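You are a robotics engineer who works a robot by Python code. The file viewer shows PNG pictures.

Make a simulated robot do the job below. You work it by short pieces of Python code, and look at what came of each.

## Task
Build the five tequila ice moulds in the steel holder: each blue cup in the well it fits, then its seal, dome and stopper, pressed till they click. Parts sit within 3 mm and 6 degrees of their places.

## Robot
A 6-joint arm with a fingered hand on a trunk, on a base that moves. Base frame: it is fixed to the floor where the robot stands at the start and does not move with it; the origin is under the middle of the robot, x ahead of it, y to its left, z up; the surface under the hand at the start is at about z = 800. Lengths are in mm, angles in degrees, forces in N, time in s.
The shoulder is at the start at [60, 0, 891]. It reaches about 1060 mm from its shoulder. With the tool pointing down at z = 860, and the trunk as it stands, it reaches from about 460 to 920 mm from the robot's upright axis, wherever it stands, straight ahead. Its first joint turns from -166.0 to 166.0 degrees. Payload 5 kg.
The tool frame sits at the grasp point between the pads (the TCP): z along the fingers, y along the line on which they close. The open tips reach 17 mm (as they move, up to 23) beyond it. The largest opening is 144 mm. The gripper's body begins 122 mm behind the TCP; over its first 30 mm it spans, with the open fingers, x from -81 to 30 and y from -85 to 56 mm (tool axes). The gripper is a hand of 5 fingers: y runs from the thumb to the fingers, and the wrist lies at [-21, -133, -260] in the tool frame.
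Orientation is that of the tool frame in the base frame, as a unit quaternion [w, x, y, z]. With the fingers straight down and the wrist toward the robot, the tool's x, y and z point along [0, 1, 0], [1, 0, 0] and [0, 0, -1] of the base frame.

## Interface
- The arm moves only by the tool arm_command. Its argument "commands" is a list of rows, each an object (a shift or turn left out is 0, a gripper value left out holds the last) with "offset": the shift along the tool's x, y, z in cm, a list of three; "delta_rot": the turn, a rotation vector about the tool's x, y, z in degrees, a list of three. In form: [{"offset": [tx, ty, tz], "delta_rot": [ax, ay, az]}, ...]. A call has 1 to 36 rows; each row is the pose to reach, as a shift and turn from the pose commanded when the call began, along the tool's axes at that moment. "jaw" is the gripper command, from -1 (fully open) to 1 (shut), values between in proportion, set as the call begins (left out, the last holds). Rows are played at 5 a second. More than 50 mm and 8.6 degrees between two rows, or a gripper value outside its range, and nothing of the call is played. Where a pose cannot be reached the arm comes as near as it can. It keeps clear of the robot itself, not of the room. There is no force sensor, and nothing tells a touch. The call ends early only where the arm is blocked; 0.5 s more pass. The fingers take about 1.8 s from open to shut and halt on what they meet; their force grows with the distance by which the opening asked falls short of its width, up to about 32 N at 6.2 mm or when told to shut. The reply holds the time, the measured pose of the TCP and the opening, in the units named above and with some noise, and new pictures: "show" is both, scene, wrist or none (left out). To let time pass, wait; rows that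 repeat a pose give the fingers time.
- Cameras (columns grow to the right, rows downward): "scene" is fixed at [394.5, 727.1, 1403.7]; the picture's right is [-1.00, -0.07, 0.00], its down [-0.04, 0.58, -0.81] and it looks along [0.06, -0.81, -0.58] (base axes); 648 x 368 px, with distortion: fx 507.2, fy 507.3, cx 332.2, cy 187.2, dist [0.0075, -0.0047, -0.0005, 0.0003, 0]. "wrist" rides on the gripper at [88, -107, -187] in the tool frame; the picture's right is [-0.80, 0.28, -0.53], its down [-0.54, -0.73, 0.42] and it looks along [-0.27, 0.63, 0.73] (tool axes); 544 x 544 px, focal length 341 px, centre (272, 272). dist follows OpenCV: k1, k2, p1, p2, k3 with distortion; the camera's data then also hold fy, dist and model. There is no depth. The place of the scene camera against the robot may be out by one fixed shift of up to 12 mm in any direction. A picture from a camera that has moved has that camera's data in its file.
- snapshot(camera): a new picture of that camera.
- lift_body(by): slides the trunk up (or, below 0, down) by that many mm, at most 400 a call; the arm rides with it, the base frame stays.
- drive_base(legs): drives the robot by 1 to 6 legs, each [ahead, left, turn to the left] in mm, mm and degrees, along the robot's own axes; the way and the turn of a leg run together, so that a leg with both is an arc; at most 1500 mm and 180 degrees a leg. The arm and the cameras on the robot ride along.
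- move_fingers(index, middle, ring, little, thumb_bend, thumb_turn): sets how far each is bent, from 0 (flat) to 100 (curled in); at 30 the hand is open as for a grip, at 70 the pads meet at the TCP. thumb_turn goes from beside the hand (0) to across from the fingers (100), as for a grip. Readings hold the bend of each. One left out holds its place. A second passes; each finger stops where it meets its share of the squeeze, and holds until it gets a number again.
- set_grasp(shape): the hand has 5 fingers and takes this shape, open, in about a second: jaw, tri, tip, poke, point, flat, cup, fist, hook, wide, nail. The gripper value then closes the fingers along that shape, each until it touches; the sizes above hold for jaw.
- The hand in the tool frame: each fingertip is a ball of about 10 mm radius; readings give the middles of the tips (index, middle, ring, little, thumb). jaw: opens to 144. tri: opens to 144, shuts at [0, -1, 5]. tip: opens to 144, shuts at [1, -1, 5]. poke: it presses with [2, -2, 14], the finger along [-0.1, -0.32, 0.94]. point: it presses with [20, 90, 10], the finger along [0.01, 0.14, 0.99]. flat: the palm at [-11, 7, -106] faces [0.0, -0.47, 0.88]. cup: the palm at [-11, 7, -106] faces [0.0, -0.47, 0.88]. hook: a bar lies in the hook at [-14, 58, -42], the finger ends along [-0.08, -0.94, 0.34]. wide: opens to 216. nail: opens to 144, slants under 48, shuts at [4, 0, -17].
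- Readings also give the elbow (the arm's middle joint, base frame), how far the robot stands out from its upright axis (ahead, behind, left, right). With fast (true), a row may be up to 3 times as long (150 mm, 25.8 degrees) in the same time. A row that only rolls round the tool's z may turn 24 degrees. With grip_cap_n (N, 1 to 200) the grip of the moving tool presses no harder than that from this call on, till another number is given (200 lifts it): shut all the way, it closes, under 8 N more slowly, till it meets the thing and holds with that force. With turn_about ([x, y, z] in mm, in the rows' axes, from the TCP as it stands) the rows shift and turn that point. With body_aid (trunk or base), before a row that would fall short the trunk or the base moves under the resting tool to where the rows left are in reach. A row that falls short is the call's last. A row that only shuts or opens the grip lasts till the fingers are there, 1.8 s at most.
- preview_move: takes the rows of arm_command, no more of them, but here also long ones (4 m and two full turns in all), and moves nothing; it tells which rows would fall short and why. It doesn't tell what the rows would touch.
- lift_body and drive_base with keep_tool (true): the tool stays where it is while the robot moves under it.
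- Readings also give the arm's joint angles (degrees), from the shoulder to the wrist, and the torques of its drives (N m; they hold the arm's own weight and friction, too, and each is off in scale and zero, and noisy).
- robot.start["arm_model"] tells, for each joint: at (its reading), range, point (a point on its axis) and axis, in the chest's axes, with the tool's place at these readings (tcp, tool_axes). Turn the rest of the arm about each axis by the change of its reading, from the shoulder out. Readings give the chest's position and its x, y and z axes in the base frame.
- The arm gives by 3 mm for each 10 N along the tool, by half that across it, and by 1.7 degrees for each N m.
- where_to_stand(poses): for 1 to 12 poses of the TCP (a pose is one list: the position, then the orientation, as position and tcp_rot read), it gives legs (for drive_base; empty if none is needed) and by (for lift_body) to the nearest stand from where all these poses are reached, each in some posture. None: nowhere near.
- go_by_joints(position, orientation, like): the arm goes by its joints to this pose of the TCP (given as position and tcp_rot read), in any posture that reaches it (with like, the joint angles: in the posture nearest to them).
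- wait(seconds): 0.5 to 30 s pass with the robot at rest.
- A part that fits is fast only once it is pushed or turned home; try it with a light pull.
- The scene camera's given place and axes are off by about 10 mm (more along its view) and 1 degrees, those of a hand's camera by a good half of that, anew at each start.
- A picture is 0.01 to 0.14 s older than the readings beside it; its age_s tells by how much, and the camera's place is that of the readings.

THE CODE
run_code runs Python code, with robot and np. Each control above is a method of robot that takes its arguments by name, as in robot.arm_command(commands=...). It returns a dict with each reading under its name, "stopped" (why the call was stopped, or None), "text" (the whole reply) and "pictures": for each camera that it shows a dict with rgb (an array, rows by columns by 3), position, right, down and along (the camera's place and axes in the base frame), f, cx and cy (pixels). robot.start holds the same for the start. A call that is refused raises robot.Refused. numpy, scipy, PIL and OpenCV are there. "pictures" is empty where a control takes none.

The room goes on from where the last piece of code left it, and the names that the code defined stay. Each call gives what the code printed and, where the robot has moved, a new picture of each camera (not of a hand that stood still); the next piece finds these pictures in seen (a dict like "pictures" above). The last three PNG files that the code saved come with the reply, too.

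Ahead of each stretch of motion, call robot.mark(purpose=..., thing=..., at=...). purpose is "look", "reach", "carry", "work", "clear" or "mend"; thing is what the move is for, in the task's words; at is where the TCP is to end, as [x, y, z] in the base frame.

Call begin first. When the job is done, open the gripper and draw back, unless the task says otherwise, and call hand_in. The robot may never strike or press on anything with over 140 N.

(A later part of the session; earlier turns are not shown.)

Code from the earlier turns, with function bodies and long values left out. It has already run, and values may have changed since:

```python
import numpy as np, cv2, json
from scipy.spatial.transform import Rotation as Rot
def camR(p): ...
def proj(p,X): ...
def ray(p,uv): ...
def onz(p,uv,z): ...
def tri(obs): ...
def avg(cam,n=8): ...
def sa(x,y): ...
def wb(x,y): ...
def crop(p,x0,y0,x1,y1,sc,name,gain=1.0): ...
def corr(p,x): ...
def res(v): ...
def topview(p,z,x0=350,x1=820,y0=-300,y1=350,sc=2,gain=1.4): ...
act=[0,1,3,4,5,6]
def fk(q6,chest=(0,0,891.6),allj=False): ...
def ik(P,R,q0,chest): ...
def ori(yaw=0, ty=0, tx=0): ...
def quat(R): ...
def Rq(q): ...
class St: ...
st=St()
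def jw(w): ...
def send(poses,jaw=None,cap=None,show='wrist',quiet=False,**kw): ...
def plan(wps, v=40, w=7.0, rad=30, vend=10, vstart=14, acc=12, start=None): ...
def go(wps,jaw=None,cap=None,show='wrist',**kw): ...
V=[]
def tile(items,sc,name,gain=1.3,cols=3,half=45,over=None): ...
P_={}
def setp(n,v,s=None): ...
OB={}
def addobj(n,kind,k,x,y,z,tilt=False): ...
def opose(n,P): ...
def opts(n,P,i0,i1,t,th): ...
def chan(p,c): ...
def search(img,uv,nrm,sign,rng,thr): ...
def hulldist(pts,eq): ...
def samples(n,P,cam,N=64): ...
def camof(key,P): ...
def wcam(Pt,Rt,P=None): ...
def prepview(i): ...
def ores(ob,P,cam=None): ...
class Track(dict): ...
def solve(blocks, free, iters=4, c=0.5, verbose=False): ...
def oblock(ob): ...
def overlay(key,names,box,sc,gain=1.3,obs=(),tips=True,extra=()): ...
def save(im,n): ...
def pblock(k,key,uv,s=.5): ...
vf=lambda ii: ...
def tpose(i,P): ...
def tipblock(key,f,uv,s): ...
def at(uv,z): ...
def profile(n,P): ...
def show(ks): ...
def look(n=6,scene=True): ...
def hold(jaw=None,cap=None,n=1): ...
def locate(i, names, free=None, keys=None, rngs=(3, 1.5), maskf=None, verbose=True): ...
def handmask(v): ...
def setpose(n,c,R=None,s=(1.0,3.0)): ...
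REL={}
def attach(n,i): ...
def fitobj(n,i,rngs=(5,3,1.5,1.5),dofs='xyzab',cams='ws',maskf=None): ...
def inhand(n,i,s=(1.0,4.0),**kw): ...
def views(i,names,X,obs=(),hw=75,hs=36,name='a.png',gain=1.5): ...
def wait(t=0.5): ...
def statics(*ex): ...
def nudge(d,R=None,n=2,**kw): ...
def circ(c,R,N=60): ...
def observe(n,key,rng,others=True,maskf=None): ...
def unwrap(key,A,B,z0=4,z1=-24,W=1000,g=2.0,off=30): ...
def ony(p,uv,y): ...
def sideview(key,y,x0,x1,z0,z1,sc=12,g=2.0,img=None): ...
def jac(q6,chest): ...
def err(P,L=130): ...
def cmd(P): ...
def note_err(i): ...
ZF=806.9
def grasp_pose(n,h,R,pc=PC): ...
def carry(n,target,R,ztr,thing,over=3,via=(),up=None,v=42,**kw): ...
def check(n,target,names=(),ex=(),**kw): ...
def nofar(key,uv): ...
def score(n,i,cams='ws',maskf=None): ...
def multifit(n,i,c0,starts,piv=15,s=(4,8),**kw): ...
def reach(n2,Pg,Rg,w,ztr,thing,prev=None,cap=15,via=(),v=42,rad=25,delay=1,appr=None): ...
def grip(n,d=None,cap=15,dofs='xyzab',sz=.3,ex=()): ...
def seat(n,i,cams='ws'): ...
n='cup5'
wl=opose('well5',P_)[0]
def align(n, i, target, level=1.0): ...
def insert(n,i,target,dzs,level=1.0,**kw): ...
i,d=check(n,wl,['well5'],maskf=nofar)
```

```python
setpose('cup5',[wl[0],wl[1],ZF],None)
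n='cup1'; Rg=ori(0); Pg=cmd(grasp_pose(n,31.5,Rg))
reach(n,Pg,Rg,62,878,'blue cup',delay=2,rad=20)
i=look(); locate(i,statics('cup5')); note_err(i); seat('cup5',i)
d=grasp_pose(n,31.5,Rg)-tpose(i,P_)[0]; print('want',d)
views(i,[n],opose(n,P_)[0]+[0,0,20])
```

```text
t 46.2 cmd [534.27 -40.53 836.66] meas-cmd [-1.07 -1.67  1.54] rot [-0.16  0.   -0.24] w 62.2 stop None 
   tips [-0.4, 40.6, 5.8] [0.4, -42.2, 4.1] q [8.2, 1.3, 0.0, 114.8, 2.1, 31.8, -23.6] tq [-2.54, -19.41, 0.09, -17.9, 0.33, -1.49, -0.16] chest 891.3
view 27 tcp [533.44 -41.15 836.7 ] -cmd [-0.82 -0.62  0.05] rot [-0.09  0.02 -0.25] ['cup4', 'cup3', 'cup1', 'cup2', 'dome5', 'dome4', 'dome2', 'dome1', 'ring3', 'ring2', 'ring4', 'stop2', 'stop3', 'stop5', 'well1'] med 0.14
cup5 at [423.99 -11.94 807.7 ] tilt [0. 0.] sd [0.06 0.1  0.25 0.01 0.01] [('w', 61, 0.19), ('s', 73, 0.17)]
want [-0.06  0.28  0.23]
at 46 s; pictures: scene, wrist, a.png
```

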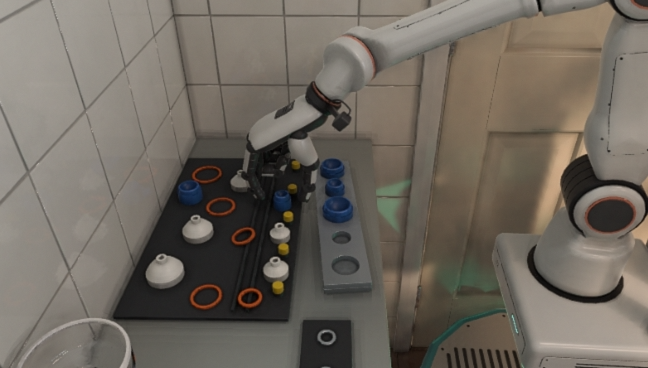

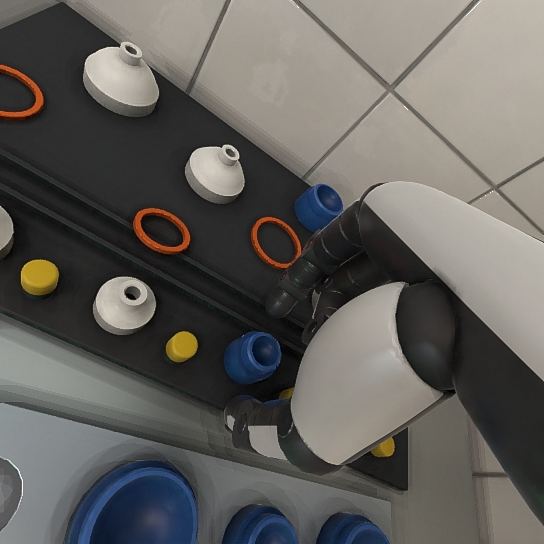

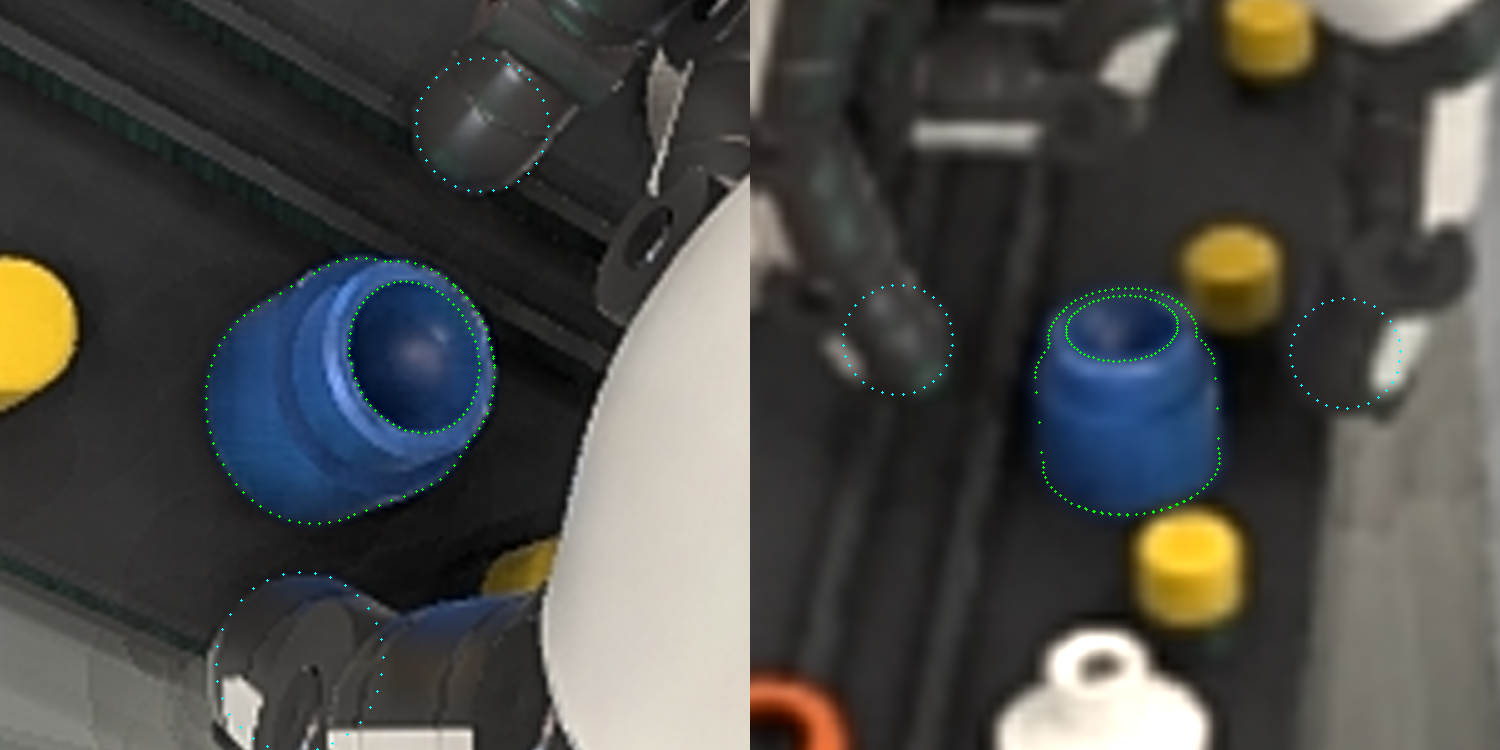

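```python
i,ob=grip(n,None,cap=10)
assert 17<st.last['width']<32
wl=opose('well1',P_)[0]
REL[n]=(REL[n][0]+[0,0,.7],REL[n][1])
carry(n,wl,st.R,882,'blue cup',rad=25,over=4)
i,d=check(n,wl,['well1'],['well1'],s=(1.5,4),maskf=nofar); note_err(i)
```

```text
t 48.1 cmd [534.27 -40.53 836.66] meas-cmd [-1.17 -1.57  2.04] rot [-0.16  0.   -0.24] w 27.5 stop None 
   tips [1.6, 20.1, 4.8] [-0.2, -26.8, 4.5] q [8.2, 1.2, 0.0, 114.9, 2.0, 31.8, -23.6] tq [-2.34, -18.17, 0.83, -18.22, 0.22, -1.24, -0.26] chest 891.3
view 28 tcp [533.35 -41.04 837.12] -cmd [-0.91 -0.51  0.46] rot [-0.1  -0.04 -0.27] ['cup4', 'cup5', 'cup3', 'cup2', 'dome5', 'dome4', 'dome2', 'dome1', 'ring3', 'ring2', 'ring4', 'stop2', 'stop3', 'stop5', 'well1'] med 0.14
cup1 at [530.46 -40.82 805.43] tilt [-0.1  -1.32] sd [0.15 0.11 0.19 0.26 0.3 ] [('w', 170, 0.1), ('s', 110, 0.22)]
rel [ 0.26 -2.92 31.69]
t 50.6 cmd [417.77  56.47 852.77] meas-cmd [-1.97  0.43  1.03] rot [0.   0.   0.24] w 26.1 stop None 
   tips [0.3, 18.6, 5.2] [0.2, -24.6, 3.7] q [-6.2, -19.3, 0.0, 132.2, -16.2, 35.4, 1.9] tq [-2.07, -10.43, 0.39, -19.16, -0.22, -1.53, -0.31] chest 891.3
view 29 tcp [415.35  55.7  853.29] -cmd [-2.42 -0.77  0.52] rot [ 0.04 -0.01  0.16] ['cup4', 'dome5', 'dome4', 'dome2', 'dome1', 'ring3', 'ring1', 'ring2', 'stop1', 'stop2', 'well3'] med 0.14
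cup1 at [412.66  56.94 821.42] tilt [ 0.52 -3.72] sd [0.16 0.13 0.27 0.27 0.33] [('w', 143, 0.12), ('s', 72, 0.17)]
   rel [ 1.24 -2.69 31.88] change [ 0.97  0.23 -0.51]
to target [ 0.89 -0.69 -4.69]
at 51 s; pictures: scene, wrist, a.png
```

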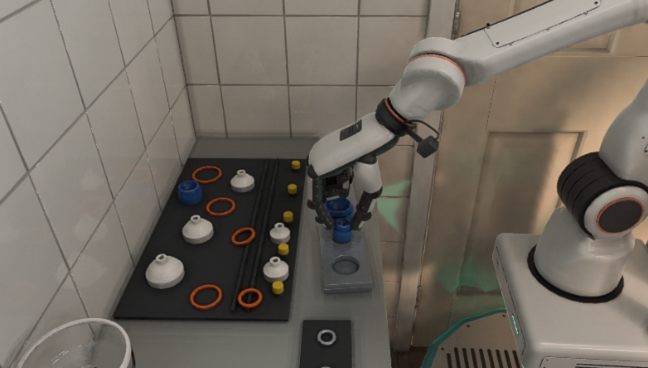

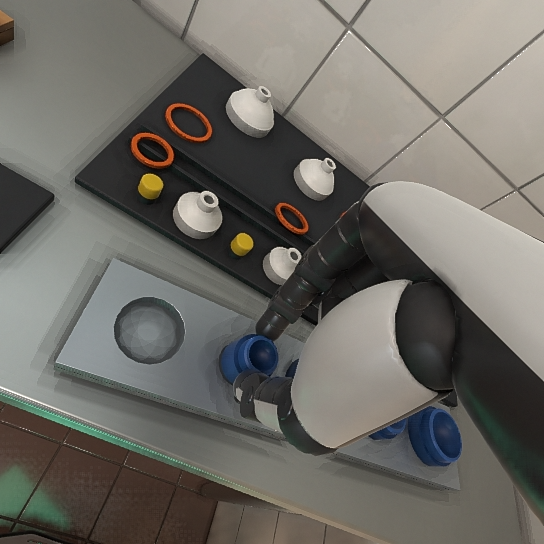

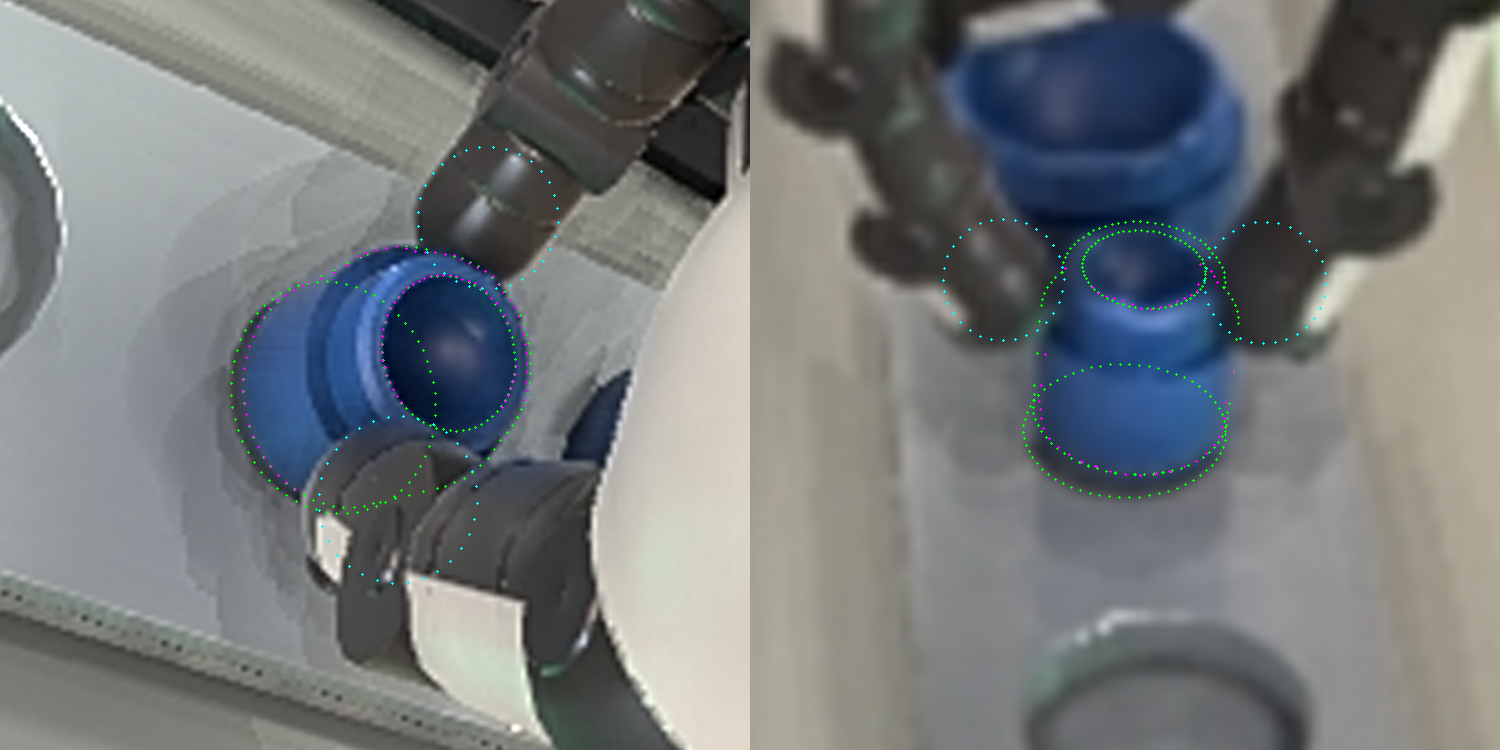

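```python
insert(n,i,wl,(3.5,1.5,-1.5,-5.5,-9.2))
OB[n]['inwell']=True; OB['well1']['hide']=True
i,d=check(n,wl,['well1'],maskf=nofar)
```

```text
t 51.9 cmd [420.73  56.06 838.65] meas-cmd [-0.13  1.34  4.65] rot [ 0.12 -0.4   0.16] w 26.2 stop None 
   tips [0.5, 18.8, 4.7] [0.5, -26.0, 3.9] q [-6.0, -15.6, 0.0, 129.7, -16.1, 37.7, 0.4] tq [-1.73, -7.89, 0.3, -14.74, -0.24, -1.14, -0.25] chest 891.4
view 30 tcp [419.97  55.98 842.39] -cmd [-0.76 -0.09  3.73] rot [ 0.31 -0.46  0.16] ['cup4', 'cup3', 'cup2', 'dome5', 'dome4', 'dome2', 'dome1', 'ring3', 'ring1', 'ring2', 'stop1', 'stop2', 'well3'] med 0.14
cup1 at [417.71  57.69 813.42] tilt [ 2.87 -7.78] sd [0.4  0.38 0.46 0.66 0.76] [('w', 96, 0.23), ('s', 36, 0.55)]
   rel [ 1.82 -0.61 29.04] change [ 0.59  2.08 -2.84]
to target [-4.15 -1.44  3.3 ]
at 52 s; pictures: scene, wrist, a.png
```

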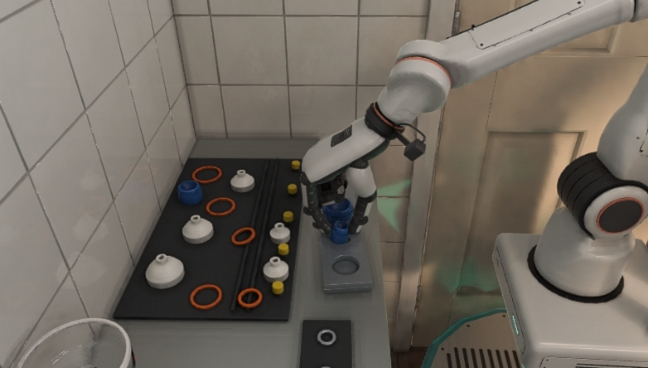

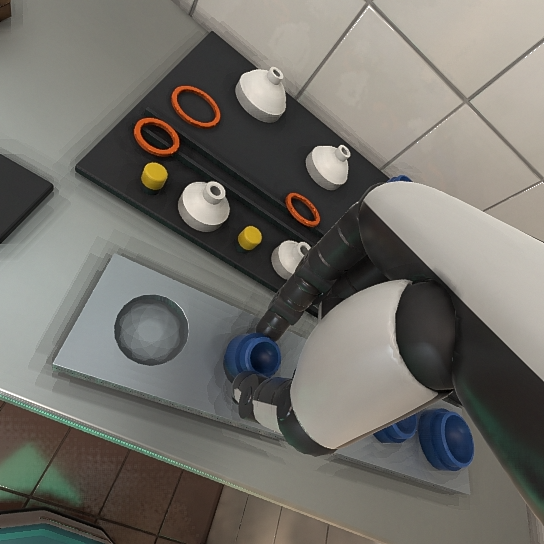

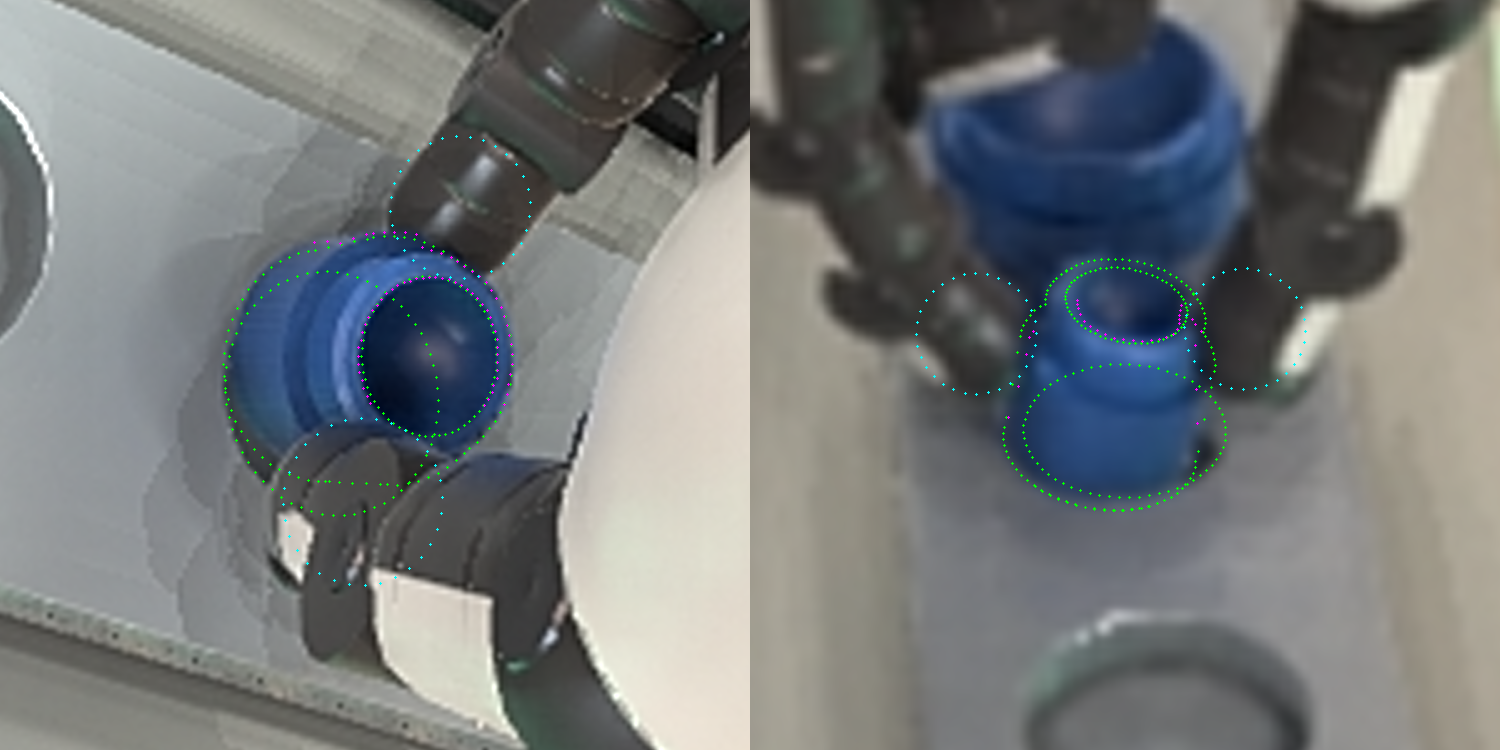

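```python
OB[n]['inwell']=False
multifit(n,i,[417.7,57.5,815],[(dz,a,b) for dz in(-1,1.5) for a in(0,3) for b in(-8,-13)],maskf=nofar); attach(n,i)
robot.mark(purpose='mend',thing='blue cup',at=list(st.P+[0,0,10]))
send([(st.P+[-1,0,z],st.R) for z in (5,9.5)])
i,d=check(n,wl,['well1'],maskf=nofar,s=(2.5,6))
```

```text
120.1 [418.57  57.81 815.95   1.14 -11.86]
120.1 [418.56  57.81 815.96   1.13 -11.85]
120.1 [418.56  57.8  815.95   1.13 -11.85]
120.1 [418.59  57.79 815.89   1.15 -11.85]
120.1 [418.58  57.79 815.9    1.15 -11.83]
120.1 [418.57  57.8  815.95   1.13 -11.86]
t 52.7 cmd [419.73  56.06 848.15] meas-cmd [-0.63 -0.76  0.45] rot [ 0.2  -0.16  0.16] w 25.3 stop None 
   tips [0.1, 18.7, 5.3] [1.2, -25.2, 4.1] q [-6.0, -16.0, 0.0, 129.1, -16.3, 39.1, -0.2] tq [-2.01, -11.06, 0.49, -18.79, -0.21, -1.31, -0.25] chest 891.2
view 31 tcp [419.28  55.74 847.91] -cmd [-0.45 -0.33 -0.24] rot [ 0.26 -0.29  0.17] ['cup4', 'dome5', 'dome4', 'dome2', 'dome1', 'ring3', 'ring1', 'ring2', 'stop1', 'stop2', 'well3'] med 0.14
cup1 at [418.38  57.24 819.47] tilt [ 0.82 -9.08] sd [0.15 0.12 0.28 0.26 0.29] [('w', 148, 0.13), ('s', 82, 0.22)]
   rel [ 1.64  0.81 28.44] change [-0.29  0.71  1.97]
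to target [-4.83 -0.99 -2.74]
at 53 s; pictures: scene, wrist, a.png
```

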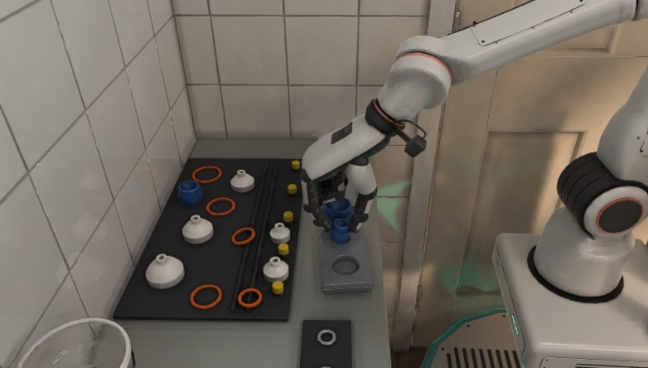

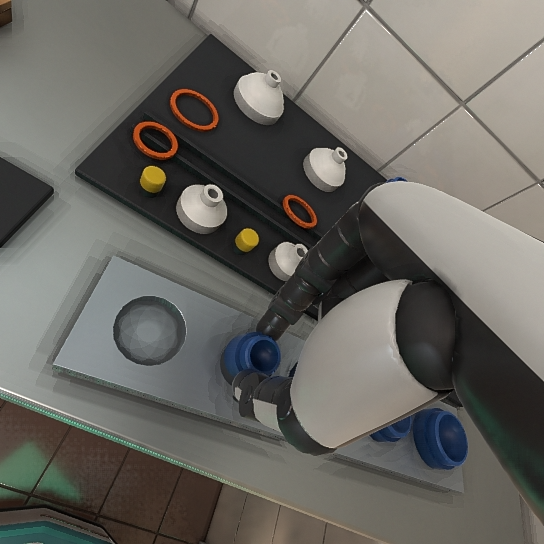

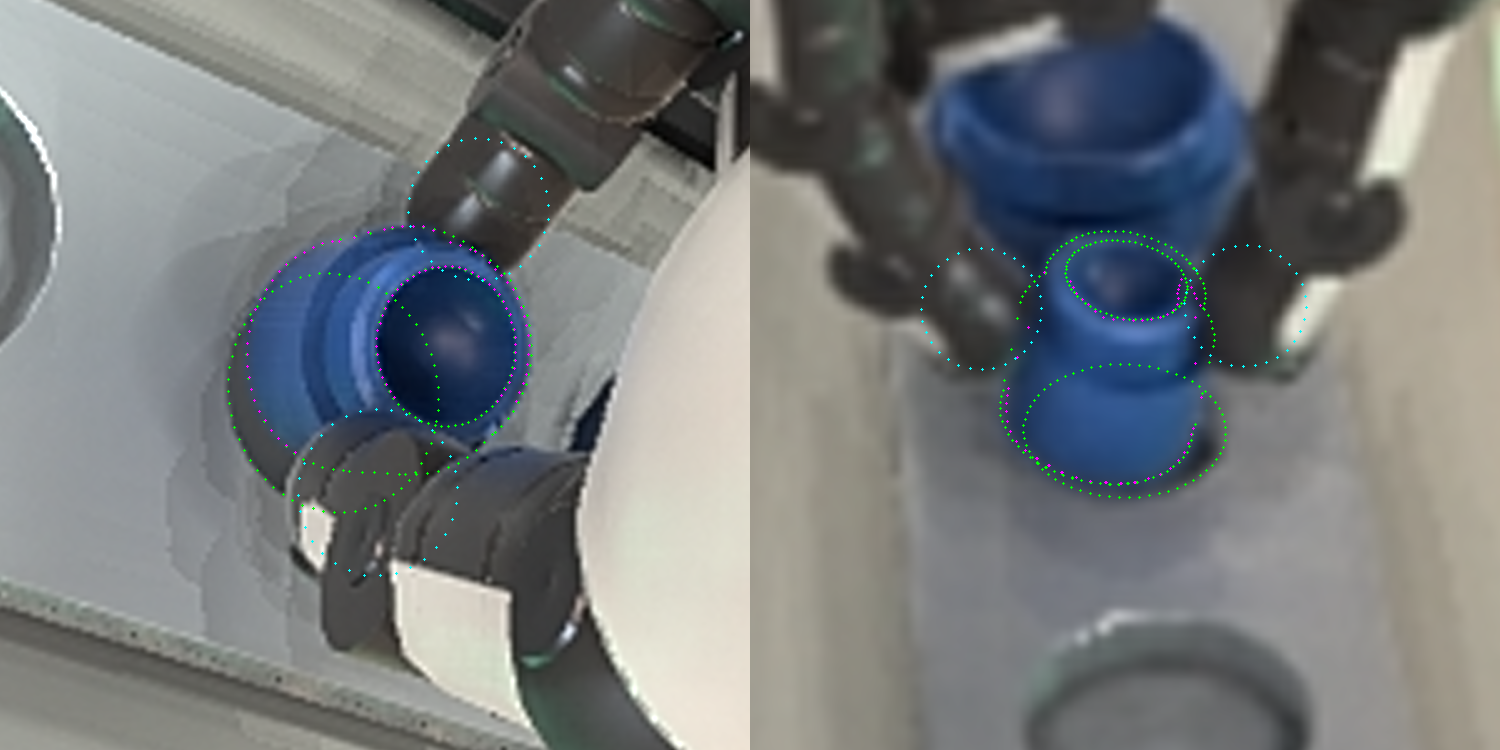

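```python
chest=np.array([-88,1,890.7])
prev=None
for j in list(range(5,32)):
    v=V[j]; q=np.array(v['r']['joint angles'])[act]
    qc,_=ik(v['P'],v['R'],q,chest); Pt,Rt=tpose(j,P_); qv,_=ik(Pt,Rt,q,chest)
    qu,_=ik(v['P']+[0,0,5],v['R'],q,chest)
    print(j,'e',Pt-v['P'],'dq',qv-qc,'read-c',q-qc,'step',None if prev is None else (qc-prev).round(1),'down',np.sign(qc-qu).astype(int)); prev=qc
```

```text
5 e [-0.26  0.17  1.35] dq [ 0.04 -0.07 -0.14  0.39  0.28 -0.52] read-c [ 0.12 -0.16 -0.24  0.76  0.39 -1.05] step None down [ 1  1  1 -1 -1  1]
6 e [-0.1  -0.1  -0.99] dq [ 0.02  0.    0.16  0.03 -0.27  0.09] read-c [ 0.12 -0.16  0.16  0.46 -0.11 -0.45] step [-0.  0. -0.  0. -0. -0.] down [ 1  1  1 -1 -1  1]
7 e [-1.   -2.02  0.56] dq [ 0.49  0.08 -0.15  0.35  0.56 -0.9 ] read-c [ 0.33  0.07 -0.21  0.16  0.56 -0.7 ] step [ 40.  -20.8  21.1  49.5   6.7 -78.7] down [ 1  1  1  1 -1 -1]
8 e [-1.02 -1.95  1.13] dq [ 0.43 -0.05 -0.1   0.27  0.45 -0.74] read-c [ 0.33 -0.03 -0.21  0.06  0.46 -0.5 ] step [-0. -0.  0.  0. -0. -0.] down [ 1  1  1  1 -1 -1]
9 e [-1.41 -2.26  0.08] dq [ 0.51  0.03 -0.04  0.42  0.45 -0.95] read-c [ 0.34 -0.05 -0.13  0.28  0.42 -0.65] step [-0.4  0.2  0.4  0.5 -0.9  0.2] down [ 1  1  1  1 -1 -1]
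10 e [-1.3  -2.02  3.49] dq [ 0.43 -0.22 -0.31 -0.33  0.87 -0.31] read-c [ 0.32 -0.12 -0.45 -0.52  0.81  0.  ] step [-0.1  0.6  0.7  1.5 -1.3 -1. ] down [ 1  1  1  1 -1 -1]
11 e [-1.18 -2.65  7.56] dq [ 0.41 -0.19 -1.12 -2.07  1.97  1.05] read-c [ 0.21 -0.03 -1.33 -2.28  1.97  1.41] step [ 0.   0.3  0.4  0.9 -0.7 -0.6] down [ 1  1  1  1 -1 -1]
12 e [-1.32 -3.   11.75] dq [ 0.29 -0.34 -1.75 -3.84  2.84  2.45] read-c [ 0.11 -0.15 -2.   -4.06  2.82  2.76] step [ 0.   0.3  0.4  0.9 -0.7 -0.6] down [ 1  1  1  1 -1 -1]
13 e [-0.92 -1.85  0.21] dq [ 0.42  0.03 -0.04  0.44  0.35 -0.87] read-c [ 0.32 -0.03 -0.1   0.25  0.31 -0.65] step [-0.  -1.1 -1.4 -3.1  2.4  2.2] down [ 1  1  1  1 -1 -1]
14 e [-0.5  -1.69  0.24] dq [ 0.19  0.05 -0.12 -0.11  0.19 -0.3 ] read-c [ 0.09 -0.01 -0.2  -0.24  0.18 -0.09] step [-0.8  1.4 -2.2 -5.4  2.3  4.2] down [ 1  1  1  1 -1 -1]
15 e [-0.66 -1.88  6.63] dq [ 0.27 -0.51 -0.43 -0.63  0.88 -0.02] read-c [ 0.19 -0.38 -0.55 -0.71  0.83  0.21] step [ 0.   0.5  0.7  1.2 -1.1 -0.7] down [ 1  1  1  1 -1 -1]
16 e [-0.64 -1.92  0.43] dq [ 0.21  0.04 -0.14 -0.18  0.24 -0.28] read-c [ 0.09  0.04 -0.28 -0.37  0.3  -0.11] step [-0.  -0.6 -0.9 -1.5  1.5  0.9] down [ 1  1  1  1 -1 -1]
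17 e [ 0.14 -2.42 13.63] dq [ 0.26 -0.95 -1.   -1.64  1.66  0.77] read-c [ 0.11 -0.66 -1.28 -1.7   1.56  0.99] step [-0.   1.1  1.6  2.8 -2.8 -1.7] down [ 1  1  1  1 -1 -1]
18 e [-1.32 -2.14  0.02] dq [ 0.29 -0.03 -0.01 -0.05  0.2  -0.43] read-c [ 0.22 -0.08 -0.13 -0.23  0.29 -0.25] step [-0.  -1.1 -1.4 -2.7  2.6  1.6] down [ 1  1  1  1 -1 -1]
19 e [-0.83 -0.46  0.45] dq [ 0.02 -0.1   0.01 -0.25  0.14 -0.01] read-c [-0.01 -0.19 -0.01 -0.37  0.24  0.1 ] step [ -7.4  11.5 -11.6  -5.6  -3.3  12.3] down [ 1  1  1  1 -1 -1]
20 e [-1.01 -0.52 -0.36] dq [ 0.04 -0.08  0.11 -0.11  0.02 -0.1 ] read-c [-0.03 -0.14  0.05 -0.27  0.18 -0.  ] step [ 0.1  0.  -0.1  0.1  0.1 -0.2] down [ 1  1  1  1 -1 -1]
21 e [-1.3  -0.4   0.47] dq [ 0.02 -0.21  0.09 -0.27  0.15  0.01] read-c [-0.01 -0.13 -0.   -0.34  0.18  0.11] step [ -2.1 -17.8  16.3  -3.2   0.9   4.3] down [ 1  1  1  1 -1 -1]
22 e [-1.43 -1.03  1.07] dq [ 0.12 -0.26  0.05 -0.27  0.24 -0.12] read-c [ 0.04 -0.14 -0.12 -0.31  0.34 -0.04] step [ 0.1  0.7  0.8  1.4 -1.7 -0.7] down [ 1  1  1  1 -1 -1]
23 e [-0.11 -1.56 -0.73] dq [ 0.07  0.17 -0.19 -0.27  0.16 -0.11] read-c [ 0.04 -0.06 -0.17 -0.26  0.35 -0.2 ] step [  3.8  32.9 -37.2  -0.5   6.2  -4.8] down [ 1  1  1  1 -1 -1]
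24 e [ 0.07 -1.03  1.97] dq [ 0.01 -0.11 -0.13 -0.31  0.1   0.04] read-c [ 0.01 -0.29 -0.08 -0.16  0.21 -0.14] step [-0.1 -0.1  0.  -0.1  0.   0.1] down [ 1  1  1  1 -1 -1]
25 e [-1.6  -0.85  0.34] dq [ 0.09 -0.22  0.08 -0.15  0.28 -0.23] read-c [ 0.09 -0.12 -0.07 -0.21  0.31 -0.22] step [-14.9 -37.6  39.3 -12.9  -6.   25.6] down [ 1  1  1  1 -1  1]
26 e [-1.78 -0.45  1.17] dq [ 0.08 -0.39  0.14 -0.07  0.29 -0.24] read-c [ 0.05 -0.24 -0.06 -0.14  0.42 -0.22] step [ 0.3 -0.1  2.7  3.7 -4.4 -1.2] down [ 1  1  1  1 -1 -1]
27 e [-0.82 -0.62  0.05] dq [-0.03 -0.14  0.14 -0.51 -0.05  0.66] read-c [ 0.01 -0.23  0.02 -0.44  0.06  0.55] step [  2.   19.3 -18.6   1.    1.   -3.4] down [ 1  1  1  1 -1 -1]
28 e [-0.91 -0.51  0.46] dq [-0.06 -0.22  0.19 -0.54 -0.1   0.73] read-c [ 0.01 -0.33  0.12 -0.54  0.06  0.55] step [-0.  0. -0. -0. -0.  0.] down [ 1  1  1  1 -1 -1]
29 e [-2.42 -0.77  0.52] dq [ 0.19 -0.48  0.31  0.48  0.13 -0.75] read-c [ 0.22 -0.35  0.08  0.55  0.32 -0.95] step [-14.6 -20.5  17.3 -19.3   3.3  27. ] down [ 1  1  1  1 -1  1]
30 e [-0.76 -0.09  3.73] dq [ 0.26 -0.68  0.19  0.85 -0.07 -0.89] read-c [ 0.37 -0.53 -0.05  0.97  0.01 -1.17] step [ 0.1  3.9 -2.4 -0.3  2.6 -1.3] down [ 1  1  1  1 -1  1]
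31 e [-0.45 -0.33 -0.24] dq [ 0.29 -0.29  0.38  0.87 -0.55 -0.68] read-c [ 0.39 -0.21  0.13  0.98 -0.33 -0.98] step [-0.  -0.7 -0.8 -0.2  1.7 -0.8] down [ 1  1  1  1 -1  1]
at 53 s; pictures: none, as the robot has not moved
```

```python
P,R=align(n,i,wl+[0,0,2.6],level=.5)
nudge(P-st.P,R)
i,d=check(n,wl,['well1'],maskf=nofar,s=(1.5,4))
```

```text
t 53.5 cmd [417.15  55.28 847.86] meas-cmd [ 0.75  0.72 -0.16] rot [-0.13 -0.07  0.  ] w 25.3 stop None 
   tips [0.1, 18.7, 5.3] [1.2, -25.2, 4.1] q [-6.1, -13.1, 0.0, 125.3, -17.7, 45.8, -2.7] tq [-1.44, -12.32, 0.86, -18.72, -0.22, -1.24, -0.24] chest 891.2
view 32 tcp [416.81  54.92 847.41] -cmd [-0.34 -0.36 -0.45] rot [ 0.03 -0.04  0.09] ['cup4', 'cup3', 'dome5', 'dome4', 'dome2', 'dome1', 'ring3', 'ring1', 'ring2', 'stop1', 'stop2', 'well3'] med 0.14
cup1 at [413.43  56.22 819.39] tilt [ 0.18 -4.25] sd [0.14 0.13 0.3  0.26 0.3 ] [('w', 147, 0.12), ('s', 69, 0.19)]
   rel [ 1.75  0.66 28.19] change [ 0.11 -0.15 -0.25]
to target [ 0.12  0.03 -2.66]
at 54 s; pictures: scene, wrist, a.png
```

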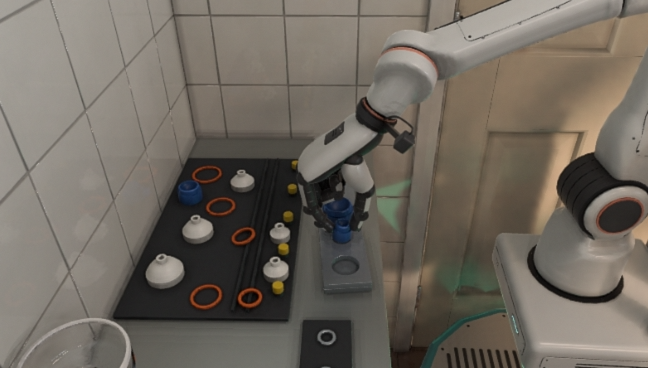

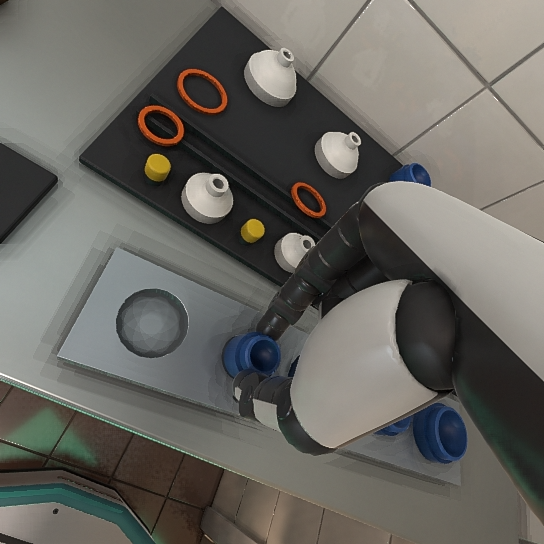

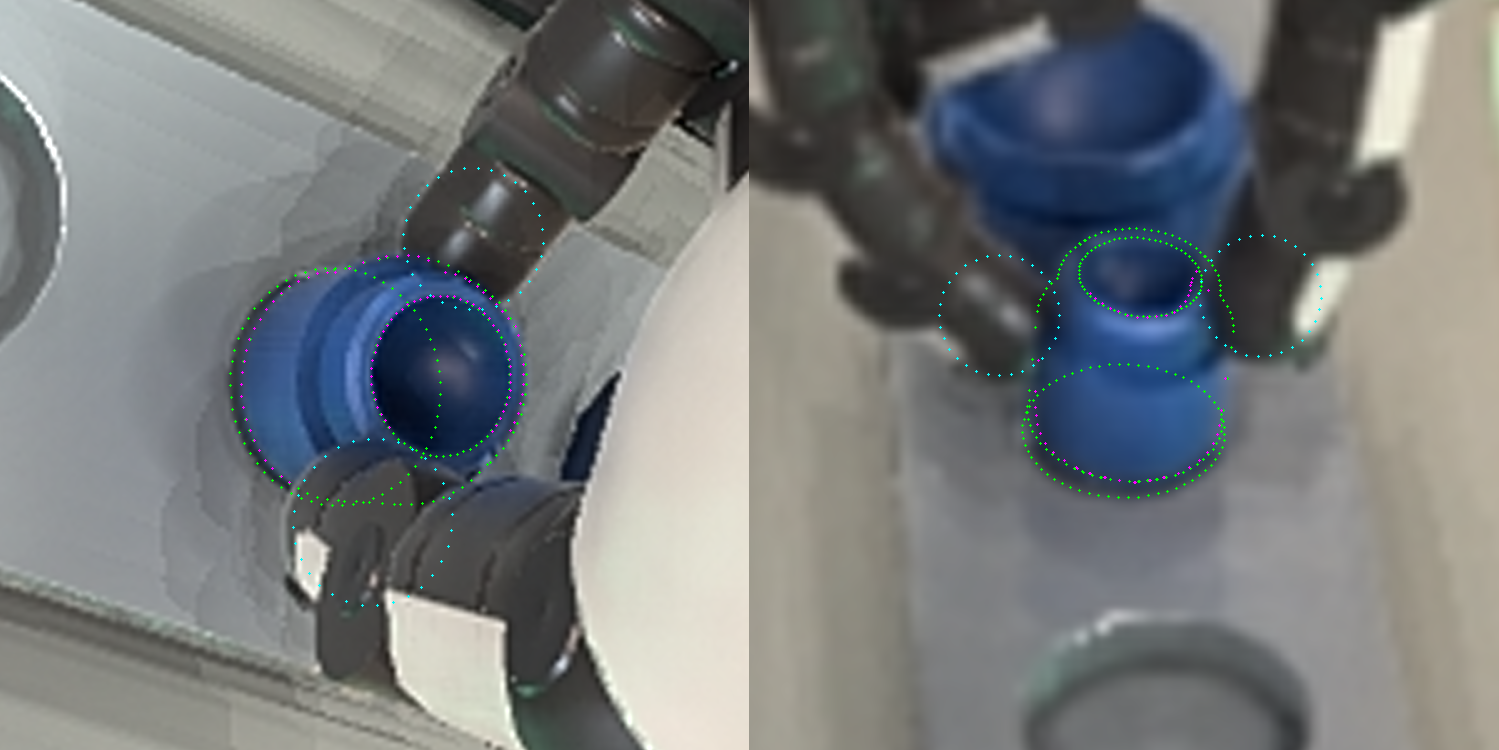

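```python
robot.mark(purpose='carry',thing='blue cup',at=list(st.P-[0,0,7]))
P0=st.P.copy(); send([(P0+[x,0,-z],st.R) for x,z in ((0,2),(0,4.5),(.3,7))])
OB[n]['inwell']=True
i,d=check(n,wl,['well1'],maskf=nofar,s=(1.5,4))
```

```text
t 54.7 cmd [417.45  55.28 840.86] meas-cmd [-0.95 -0.68 -0.76] rot [ 0.05 -0.07  0.23] w 25.3 stop None 
   tips [0.1, 18.7, 5.3] [1.2, -25.2, 4.1] q [-6.0, -12.7, 0.0, 126.0, -17.3, 44.4, -2.4] tq [-2.09, -13.14, 0.7, -17.79, -0.05, -1.32, -0.28] chest 891.3
view 33 tcp [416.91  54.29 840.31] -cmd [-0.54 -0.98 -0.55] rot [ 0.06 -0.12  0.11] ['cup4', 'cup3', 'dome5', 'dome4', 'dome2', 'dome1', 'ring3', 'ring1', 'ring2', 'stop1', 'stop2', 'well3'] med 0.14
cup1 at [413.31  55.97 811.48] tilt [ 1.92 -3.09] sd [0.4  0.37 0.48 0.59 0.68] [('w', 96, 0.2), ('s', 30, 0.27)]
   rel [ 2.12  0.52 29.03] change [ 0.37 -0.14  0.84]
to target [0.24 0.28 5.25]
at 55 s; pictures: scene, wrist, a.png
```

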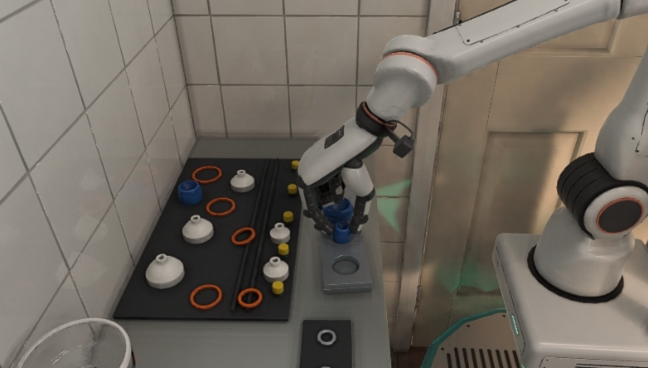

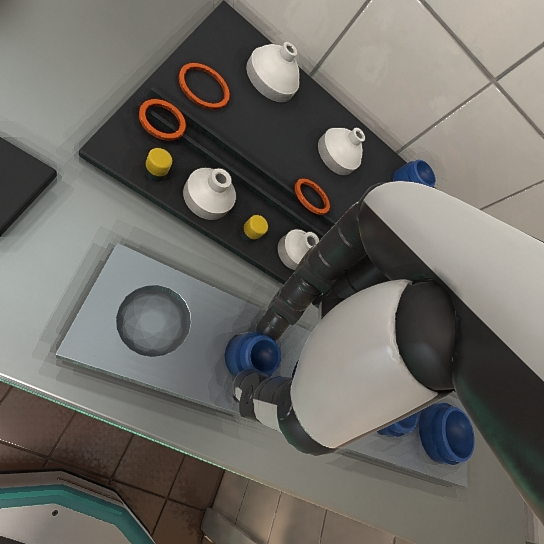

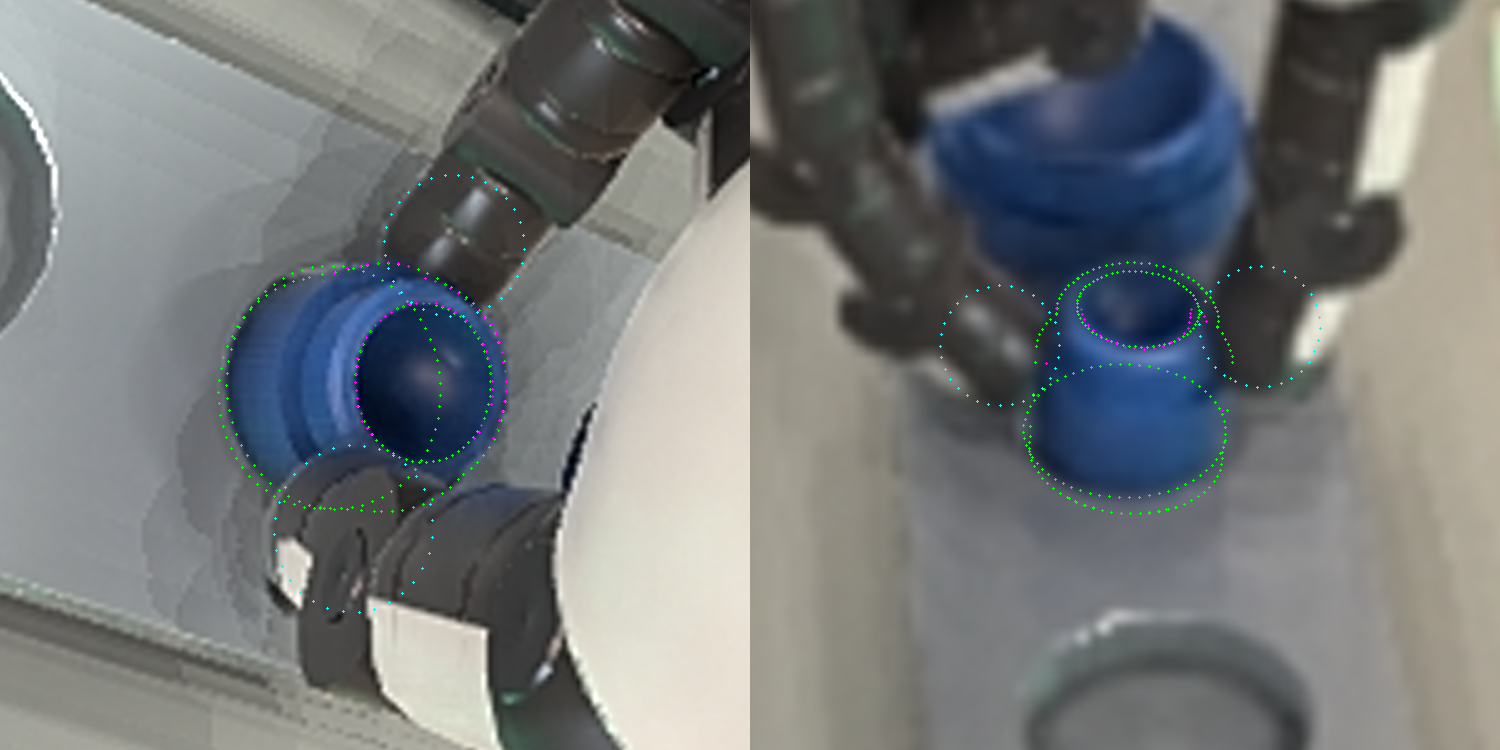

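```python
def handsph(w):
    h=w/2+10
    S=[(0,h,6,11),(0,h+3,12,8),(1,h+12,-11,10),(3,h+19,-25,9),(5,h*.75+38,-40,11),(10,h*.4+42,-70,12),(15,40,-105,18),(14,0,-130,21),(13,-45,-155,21),
       (0,-h,5,12),(0,-h-4,12,8),(2,-h-9,-15,13),(5,-h*.7-30,-50,15),(10,-50,-85,24),(8,-45,-115,22),
       (92,-112,-192,32),(-21,-85,-195,52),(-21,-133,-260,65),
       (-15,42,-45,11),(-14,22,-46,9),(-14,5,-48,11),(-38,42,-53,11),(-37,5,-58,11),(-62,35,-63,11),(-55,3,-70,11),(-64,25,-110,18),(-20,40,-105,18),(-45,35,-108,18),(-60,-30,-140,22)]
    return np.array(S,float)
def clearance(ps,w,ex=(),skip_tips=False):
    S=handsph(w); out={}
    for k,(P,R) in enumerate(ps):
        C=P+S[:,:3]@R.T; r=S[:,3]
        ds={'wall':(750+(272-C[:,1])*.048-C[:,0])-r,'side':C[:,1]-(-299-(777-C[:,0])*.048)-r}
        for g in ((690,372),):
            ds['glass']=np.hypot(np.maximum(np.hypot(C[:,0]-g[0],C[:,1]-g[1])-62,0),np.maximum(C[:,2]-960,0))-r
        for m in OB:
            if m in ex or OB[m]['kind']=='well': continue
            pr=np.array(profile(m,P_)[0]); c=opose(m,P_)[0]; rho=np.hypot(C[:,0]-c[0],C[:,1]-c[1]); z=C[:,2]-c[2]
            ds[m]=np.min([np.hypot(np.maximum(rho-a,0),np.maximum(z-b,0)) for a,b in pr],0)-r
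        for m,v in ds.items():
            if m not in out or v.min()<out[m][0]: out[m]=(round(float(v.min()),1),k,int(v.argmin()))
    return {m:v for m,v in sorted(out.items(),key=lambda x:x[1][0])[:6]}
def handover(key,box,sc,gain=1.5):
    im=overlay(key,[],box,sc,gain,tips=False); Pt,Rt=tpose(key[0],P_); cam=camof(key,P_)
    for s in handsph(V[key[0]]['r']['width']):
        X=Pt+Rt@s[:3]; u=proj(cam,X)[0]; rr=cam['f']*s[3]/((X-cam['position'])@cam['along'])
        cv2.circle(im,(int((u[0]-box[0])*sc),int((u[1]-box[1])*sc)),int(rr*sc),(0,255,0),1)
    return im
save(np.hstack([handover((27,'s'),(225,40,375,215),5),handover((5,'s'),(165,100,315,275),5)]),'a.png')
setpose('cup1',[wl[0],wl[1],ZF],None)
PIN=np.array([0,-1.4,5.0])
def pinch_pose(n,h,R,pc=None): return opose(n,P_)[0]+[0,0,h]-R@(PIN if pc is None else pc)
n='cup3'
for yaw,ty in((-55,15),(-60,15),(-60,20),(-65,15),(-65,20),(-70,20)):
    Rg=ori(yaw,ty); Pg=pinch_pose(n,22.5,Rg); print(yaw,ty,clearance([(Pg,Rg)],60,[n]),ik(Pg,Rg,np.array([0,30,80,-55,60,70]),chest))
Rw=ori(0,20); Pw=opose('well3',P_)[0]+[0,0,22]; print(clearance([(Pw,Rw)],60,[n]),ik(Pw,Rw,np.array([-19,-18,130,-30,37,25]),chest))
```

```text
-55 15 {'wall': (6.8, 0, 4), 'ring4': (13.2, 0, 10), 'ring5': (24.0, 0, 0), 'dome4': (38.0, 0, 10), 'dome3': (44.5, 0, 24), 'ring2': (97.0, 0, 11)} (array([ -0.14,  27.59,  83.06, -47.4 ,  47.97,  68.51]), np.float64(2.577797462545782e-13))
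-60 15 {'wall': (12.4, 0, 4), 'ring4': (15.9, 0, 9), 'ring5': (21.3, 0, 0), 'dome4': (37.3, 0, 10), 'dome3': (43.3, 0, 24), 'ring2': (98.1, 0, 11)} (array([ -1.35,  28.53,  81.65, -51.27,  52.49,  73.68]), np.float64(4.291167351597959e-13))
-60 20 {'wall': (15.8, 0, 4), 'ring4': (15.9, 0, 9), 'ring5': (21.3, 0, 0), 'dome3': (35.3, 0, 24), 'dome4': (37.2, 0, 10), 'ring2': (97.4, 0, 11)} (array([ -0.34,  25.88,  86.87, -50.31,  44.68,  80.17]), np.float64(2.487074673083697e-13))
-65 15 {'wall': (18.1, 0, 4), 'ring4': (18.3, 0, 9), 'ring5': (18.3, 0, 1), 'dome4': (37.1, 0, 10), 'dome3': (40.2, 0, 23), 'ring2': (99.7, 0, 11)} (array([ -2.49,  29.7 ,  79.87, -54.5 ,  57.33,  77.91]), np.float64(2.8499918869964997e-13))
-65 20 {'ring4': (18.3, 0, 9), 'ring5': (18.8, 0, 1), 'wall': (21.7, 0, 4), 'dome3': (33.2, 0, 23), 'dome4': (37.1, 0, 10), 'ring2': (98.8, 0, 11)} (array([ -1.69,  26.84,  85.44, -54.19,  49.55,  85.25]), np.float64(2.7712586791874024e-12))
-70 20 {'ring5': (16.0, 0, 1), 'ring4': (20.9, 0, 9), 'wall': (25.5, 0, 0), 'dome3': (28.6, 0, 23), 'dome4': (37.1, 0, 11), 'ring2': (100.6, 0, 11)} (array([ -2.95,  28.05,  83.63, -57.31,  54.7 ,  89.31]), np.float64(1.7343308334139776e-12))
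{'cup1': (30.8, 0, 23), 'cup5': (40.4, 0, 23), 'dome2': (43.6, 0, 1), 'stop2': (47.3, 0, 2), 'stop1': (64.6, 0, 1), 'dome1': (73.1, 0, 21)} (array([ -3.  , -19.32, 137.9 ,  25.72,  30.04, -23.53]), np.float64(3.14726286435841e-12))
at 55 s; pictures: a.png
```

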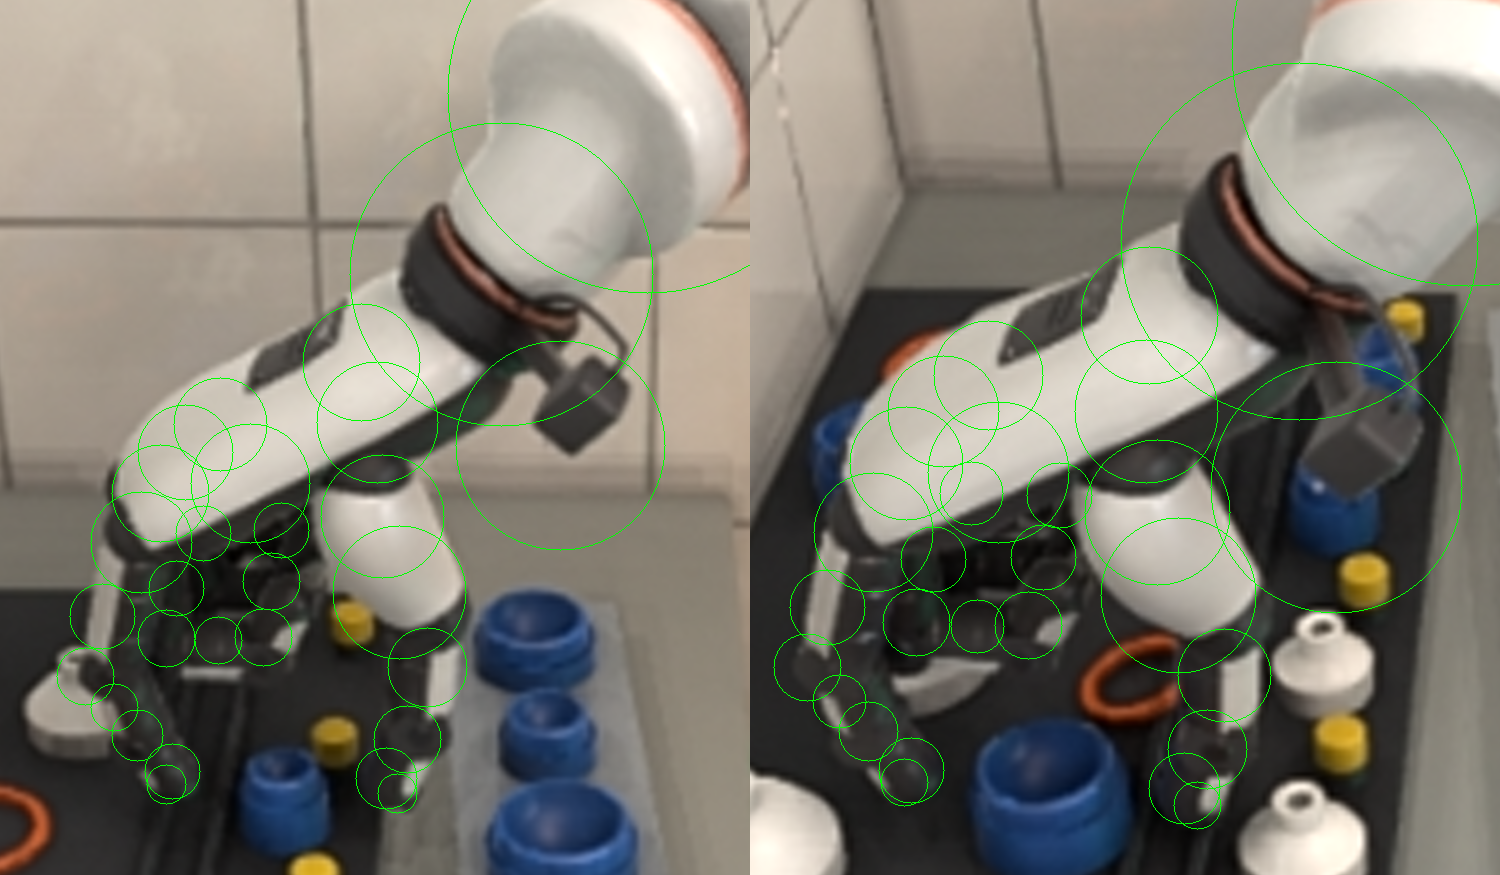

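```python
_hs=handsph
def handsph(w):
    S=_hs(w); S[18:23,2]+=8; return S
def reach_plan(Pg,Rg,ztr,via=(),v=42,rad=25,delay=1,appr=None,vend=5):
    top=np.r_[Pg[:2],max(ztr,Pg[2]+25)] if appr is None else appr
    return [(st.P,st.R)]*delay+plan([(np.r_[st.P[:2],ztr],st.R),*via,(top,Rg),(Pg,Rg)],v=v,vend=vend,rad=rad,vstart=8)
def rows_of(poses):
    return [{'offset':[float(x) for x in st.R.T@(np.array(P,float)-st.P)/10],'delta_rot':[float(x) for x in np.degrees(Rot.from_matrix(st.R.T@R).as_rotvec())]} for P,R in poses]
Rg=ori(-65,15); Pg=cmd(pinch_pose(n,22.5,Rg))
ps=reach_plan(Pg,Rg,885,delay=2,via=[([660,-30,890],ori(-62,15))])
print(len(ps),clearance(ps[3:],60,['cup1']))
pv=robot.preview_move(commands=rows_of(ps)); print(pv['text'])
```

```text
19 {'cup3': (5.1, 15, 9), 'wall': (17.7, 15, 4), 'ring4': (18.8, 15, 9), 'ring5': (19.2, 15, 1), 'dome1': (34.6, 3, 1), 'dome4': (36.5, 15, 10)}
every row is in reach
fingertips at the last pose, as now bent (base frame): [[726.0, -73.0, 829.0], [685.0, -68.0, 910.0], [661.0, -76.0, 914.0], [643.0, -82.0, 917.0], [707.0, -34.0, 830.0]]
at 55 s; pictures: scene, wrist
```

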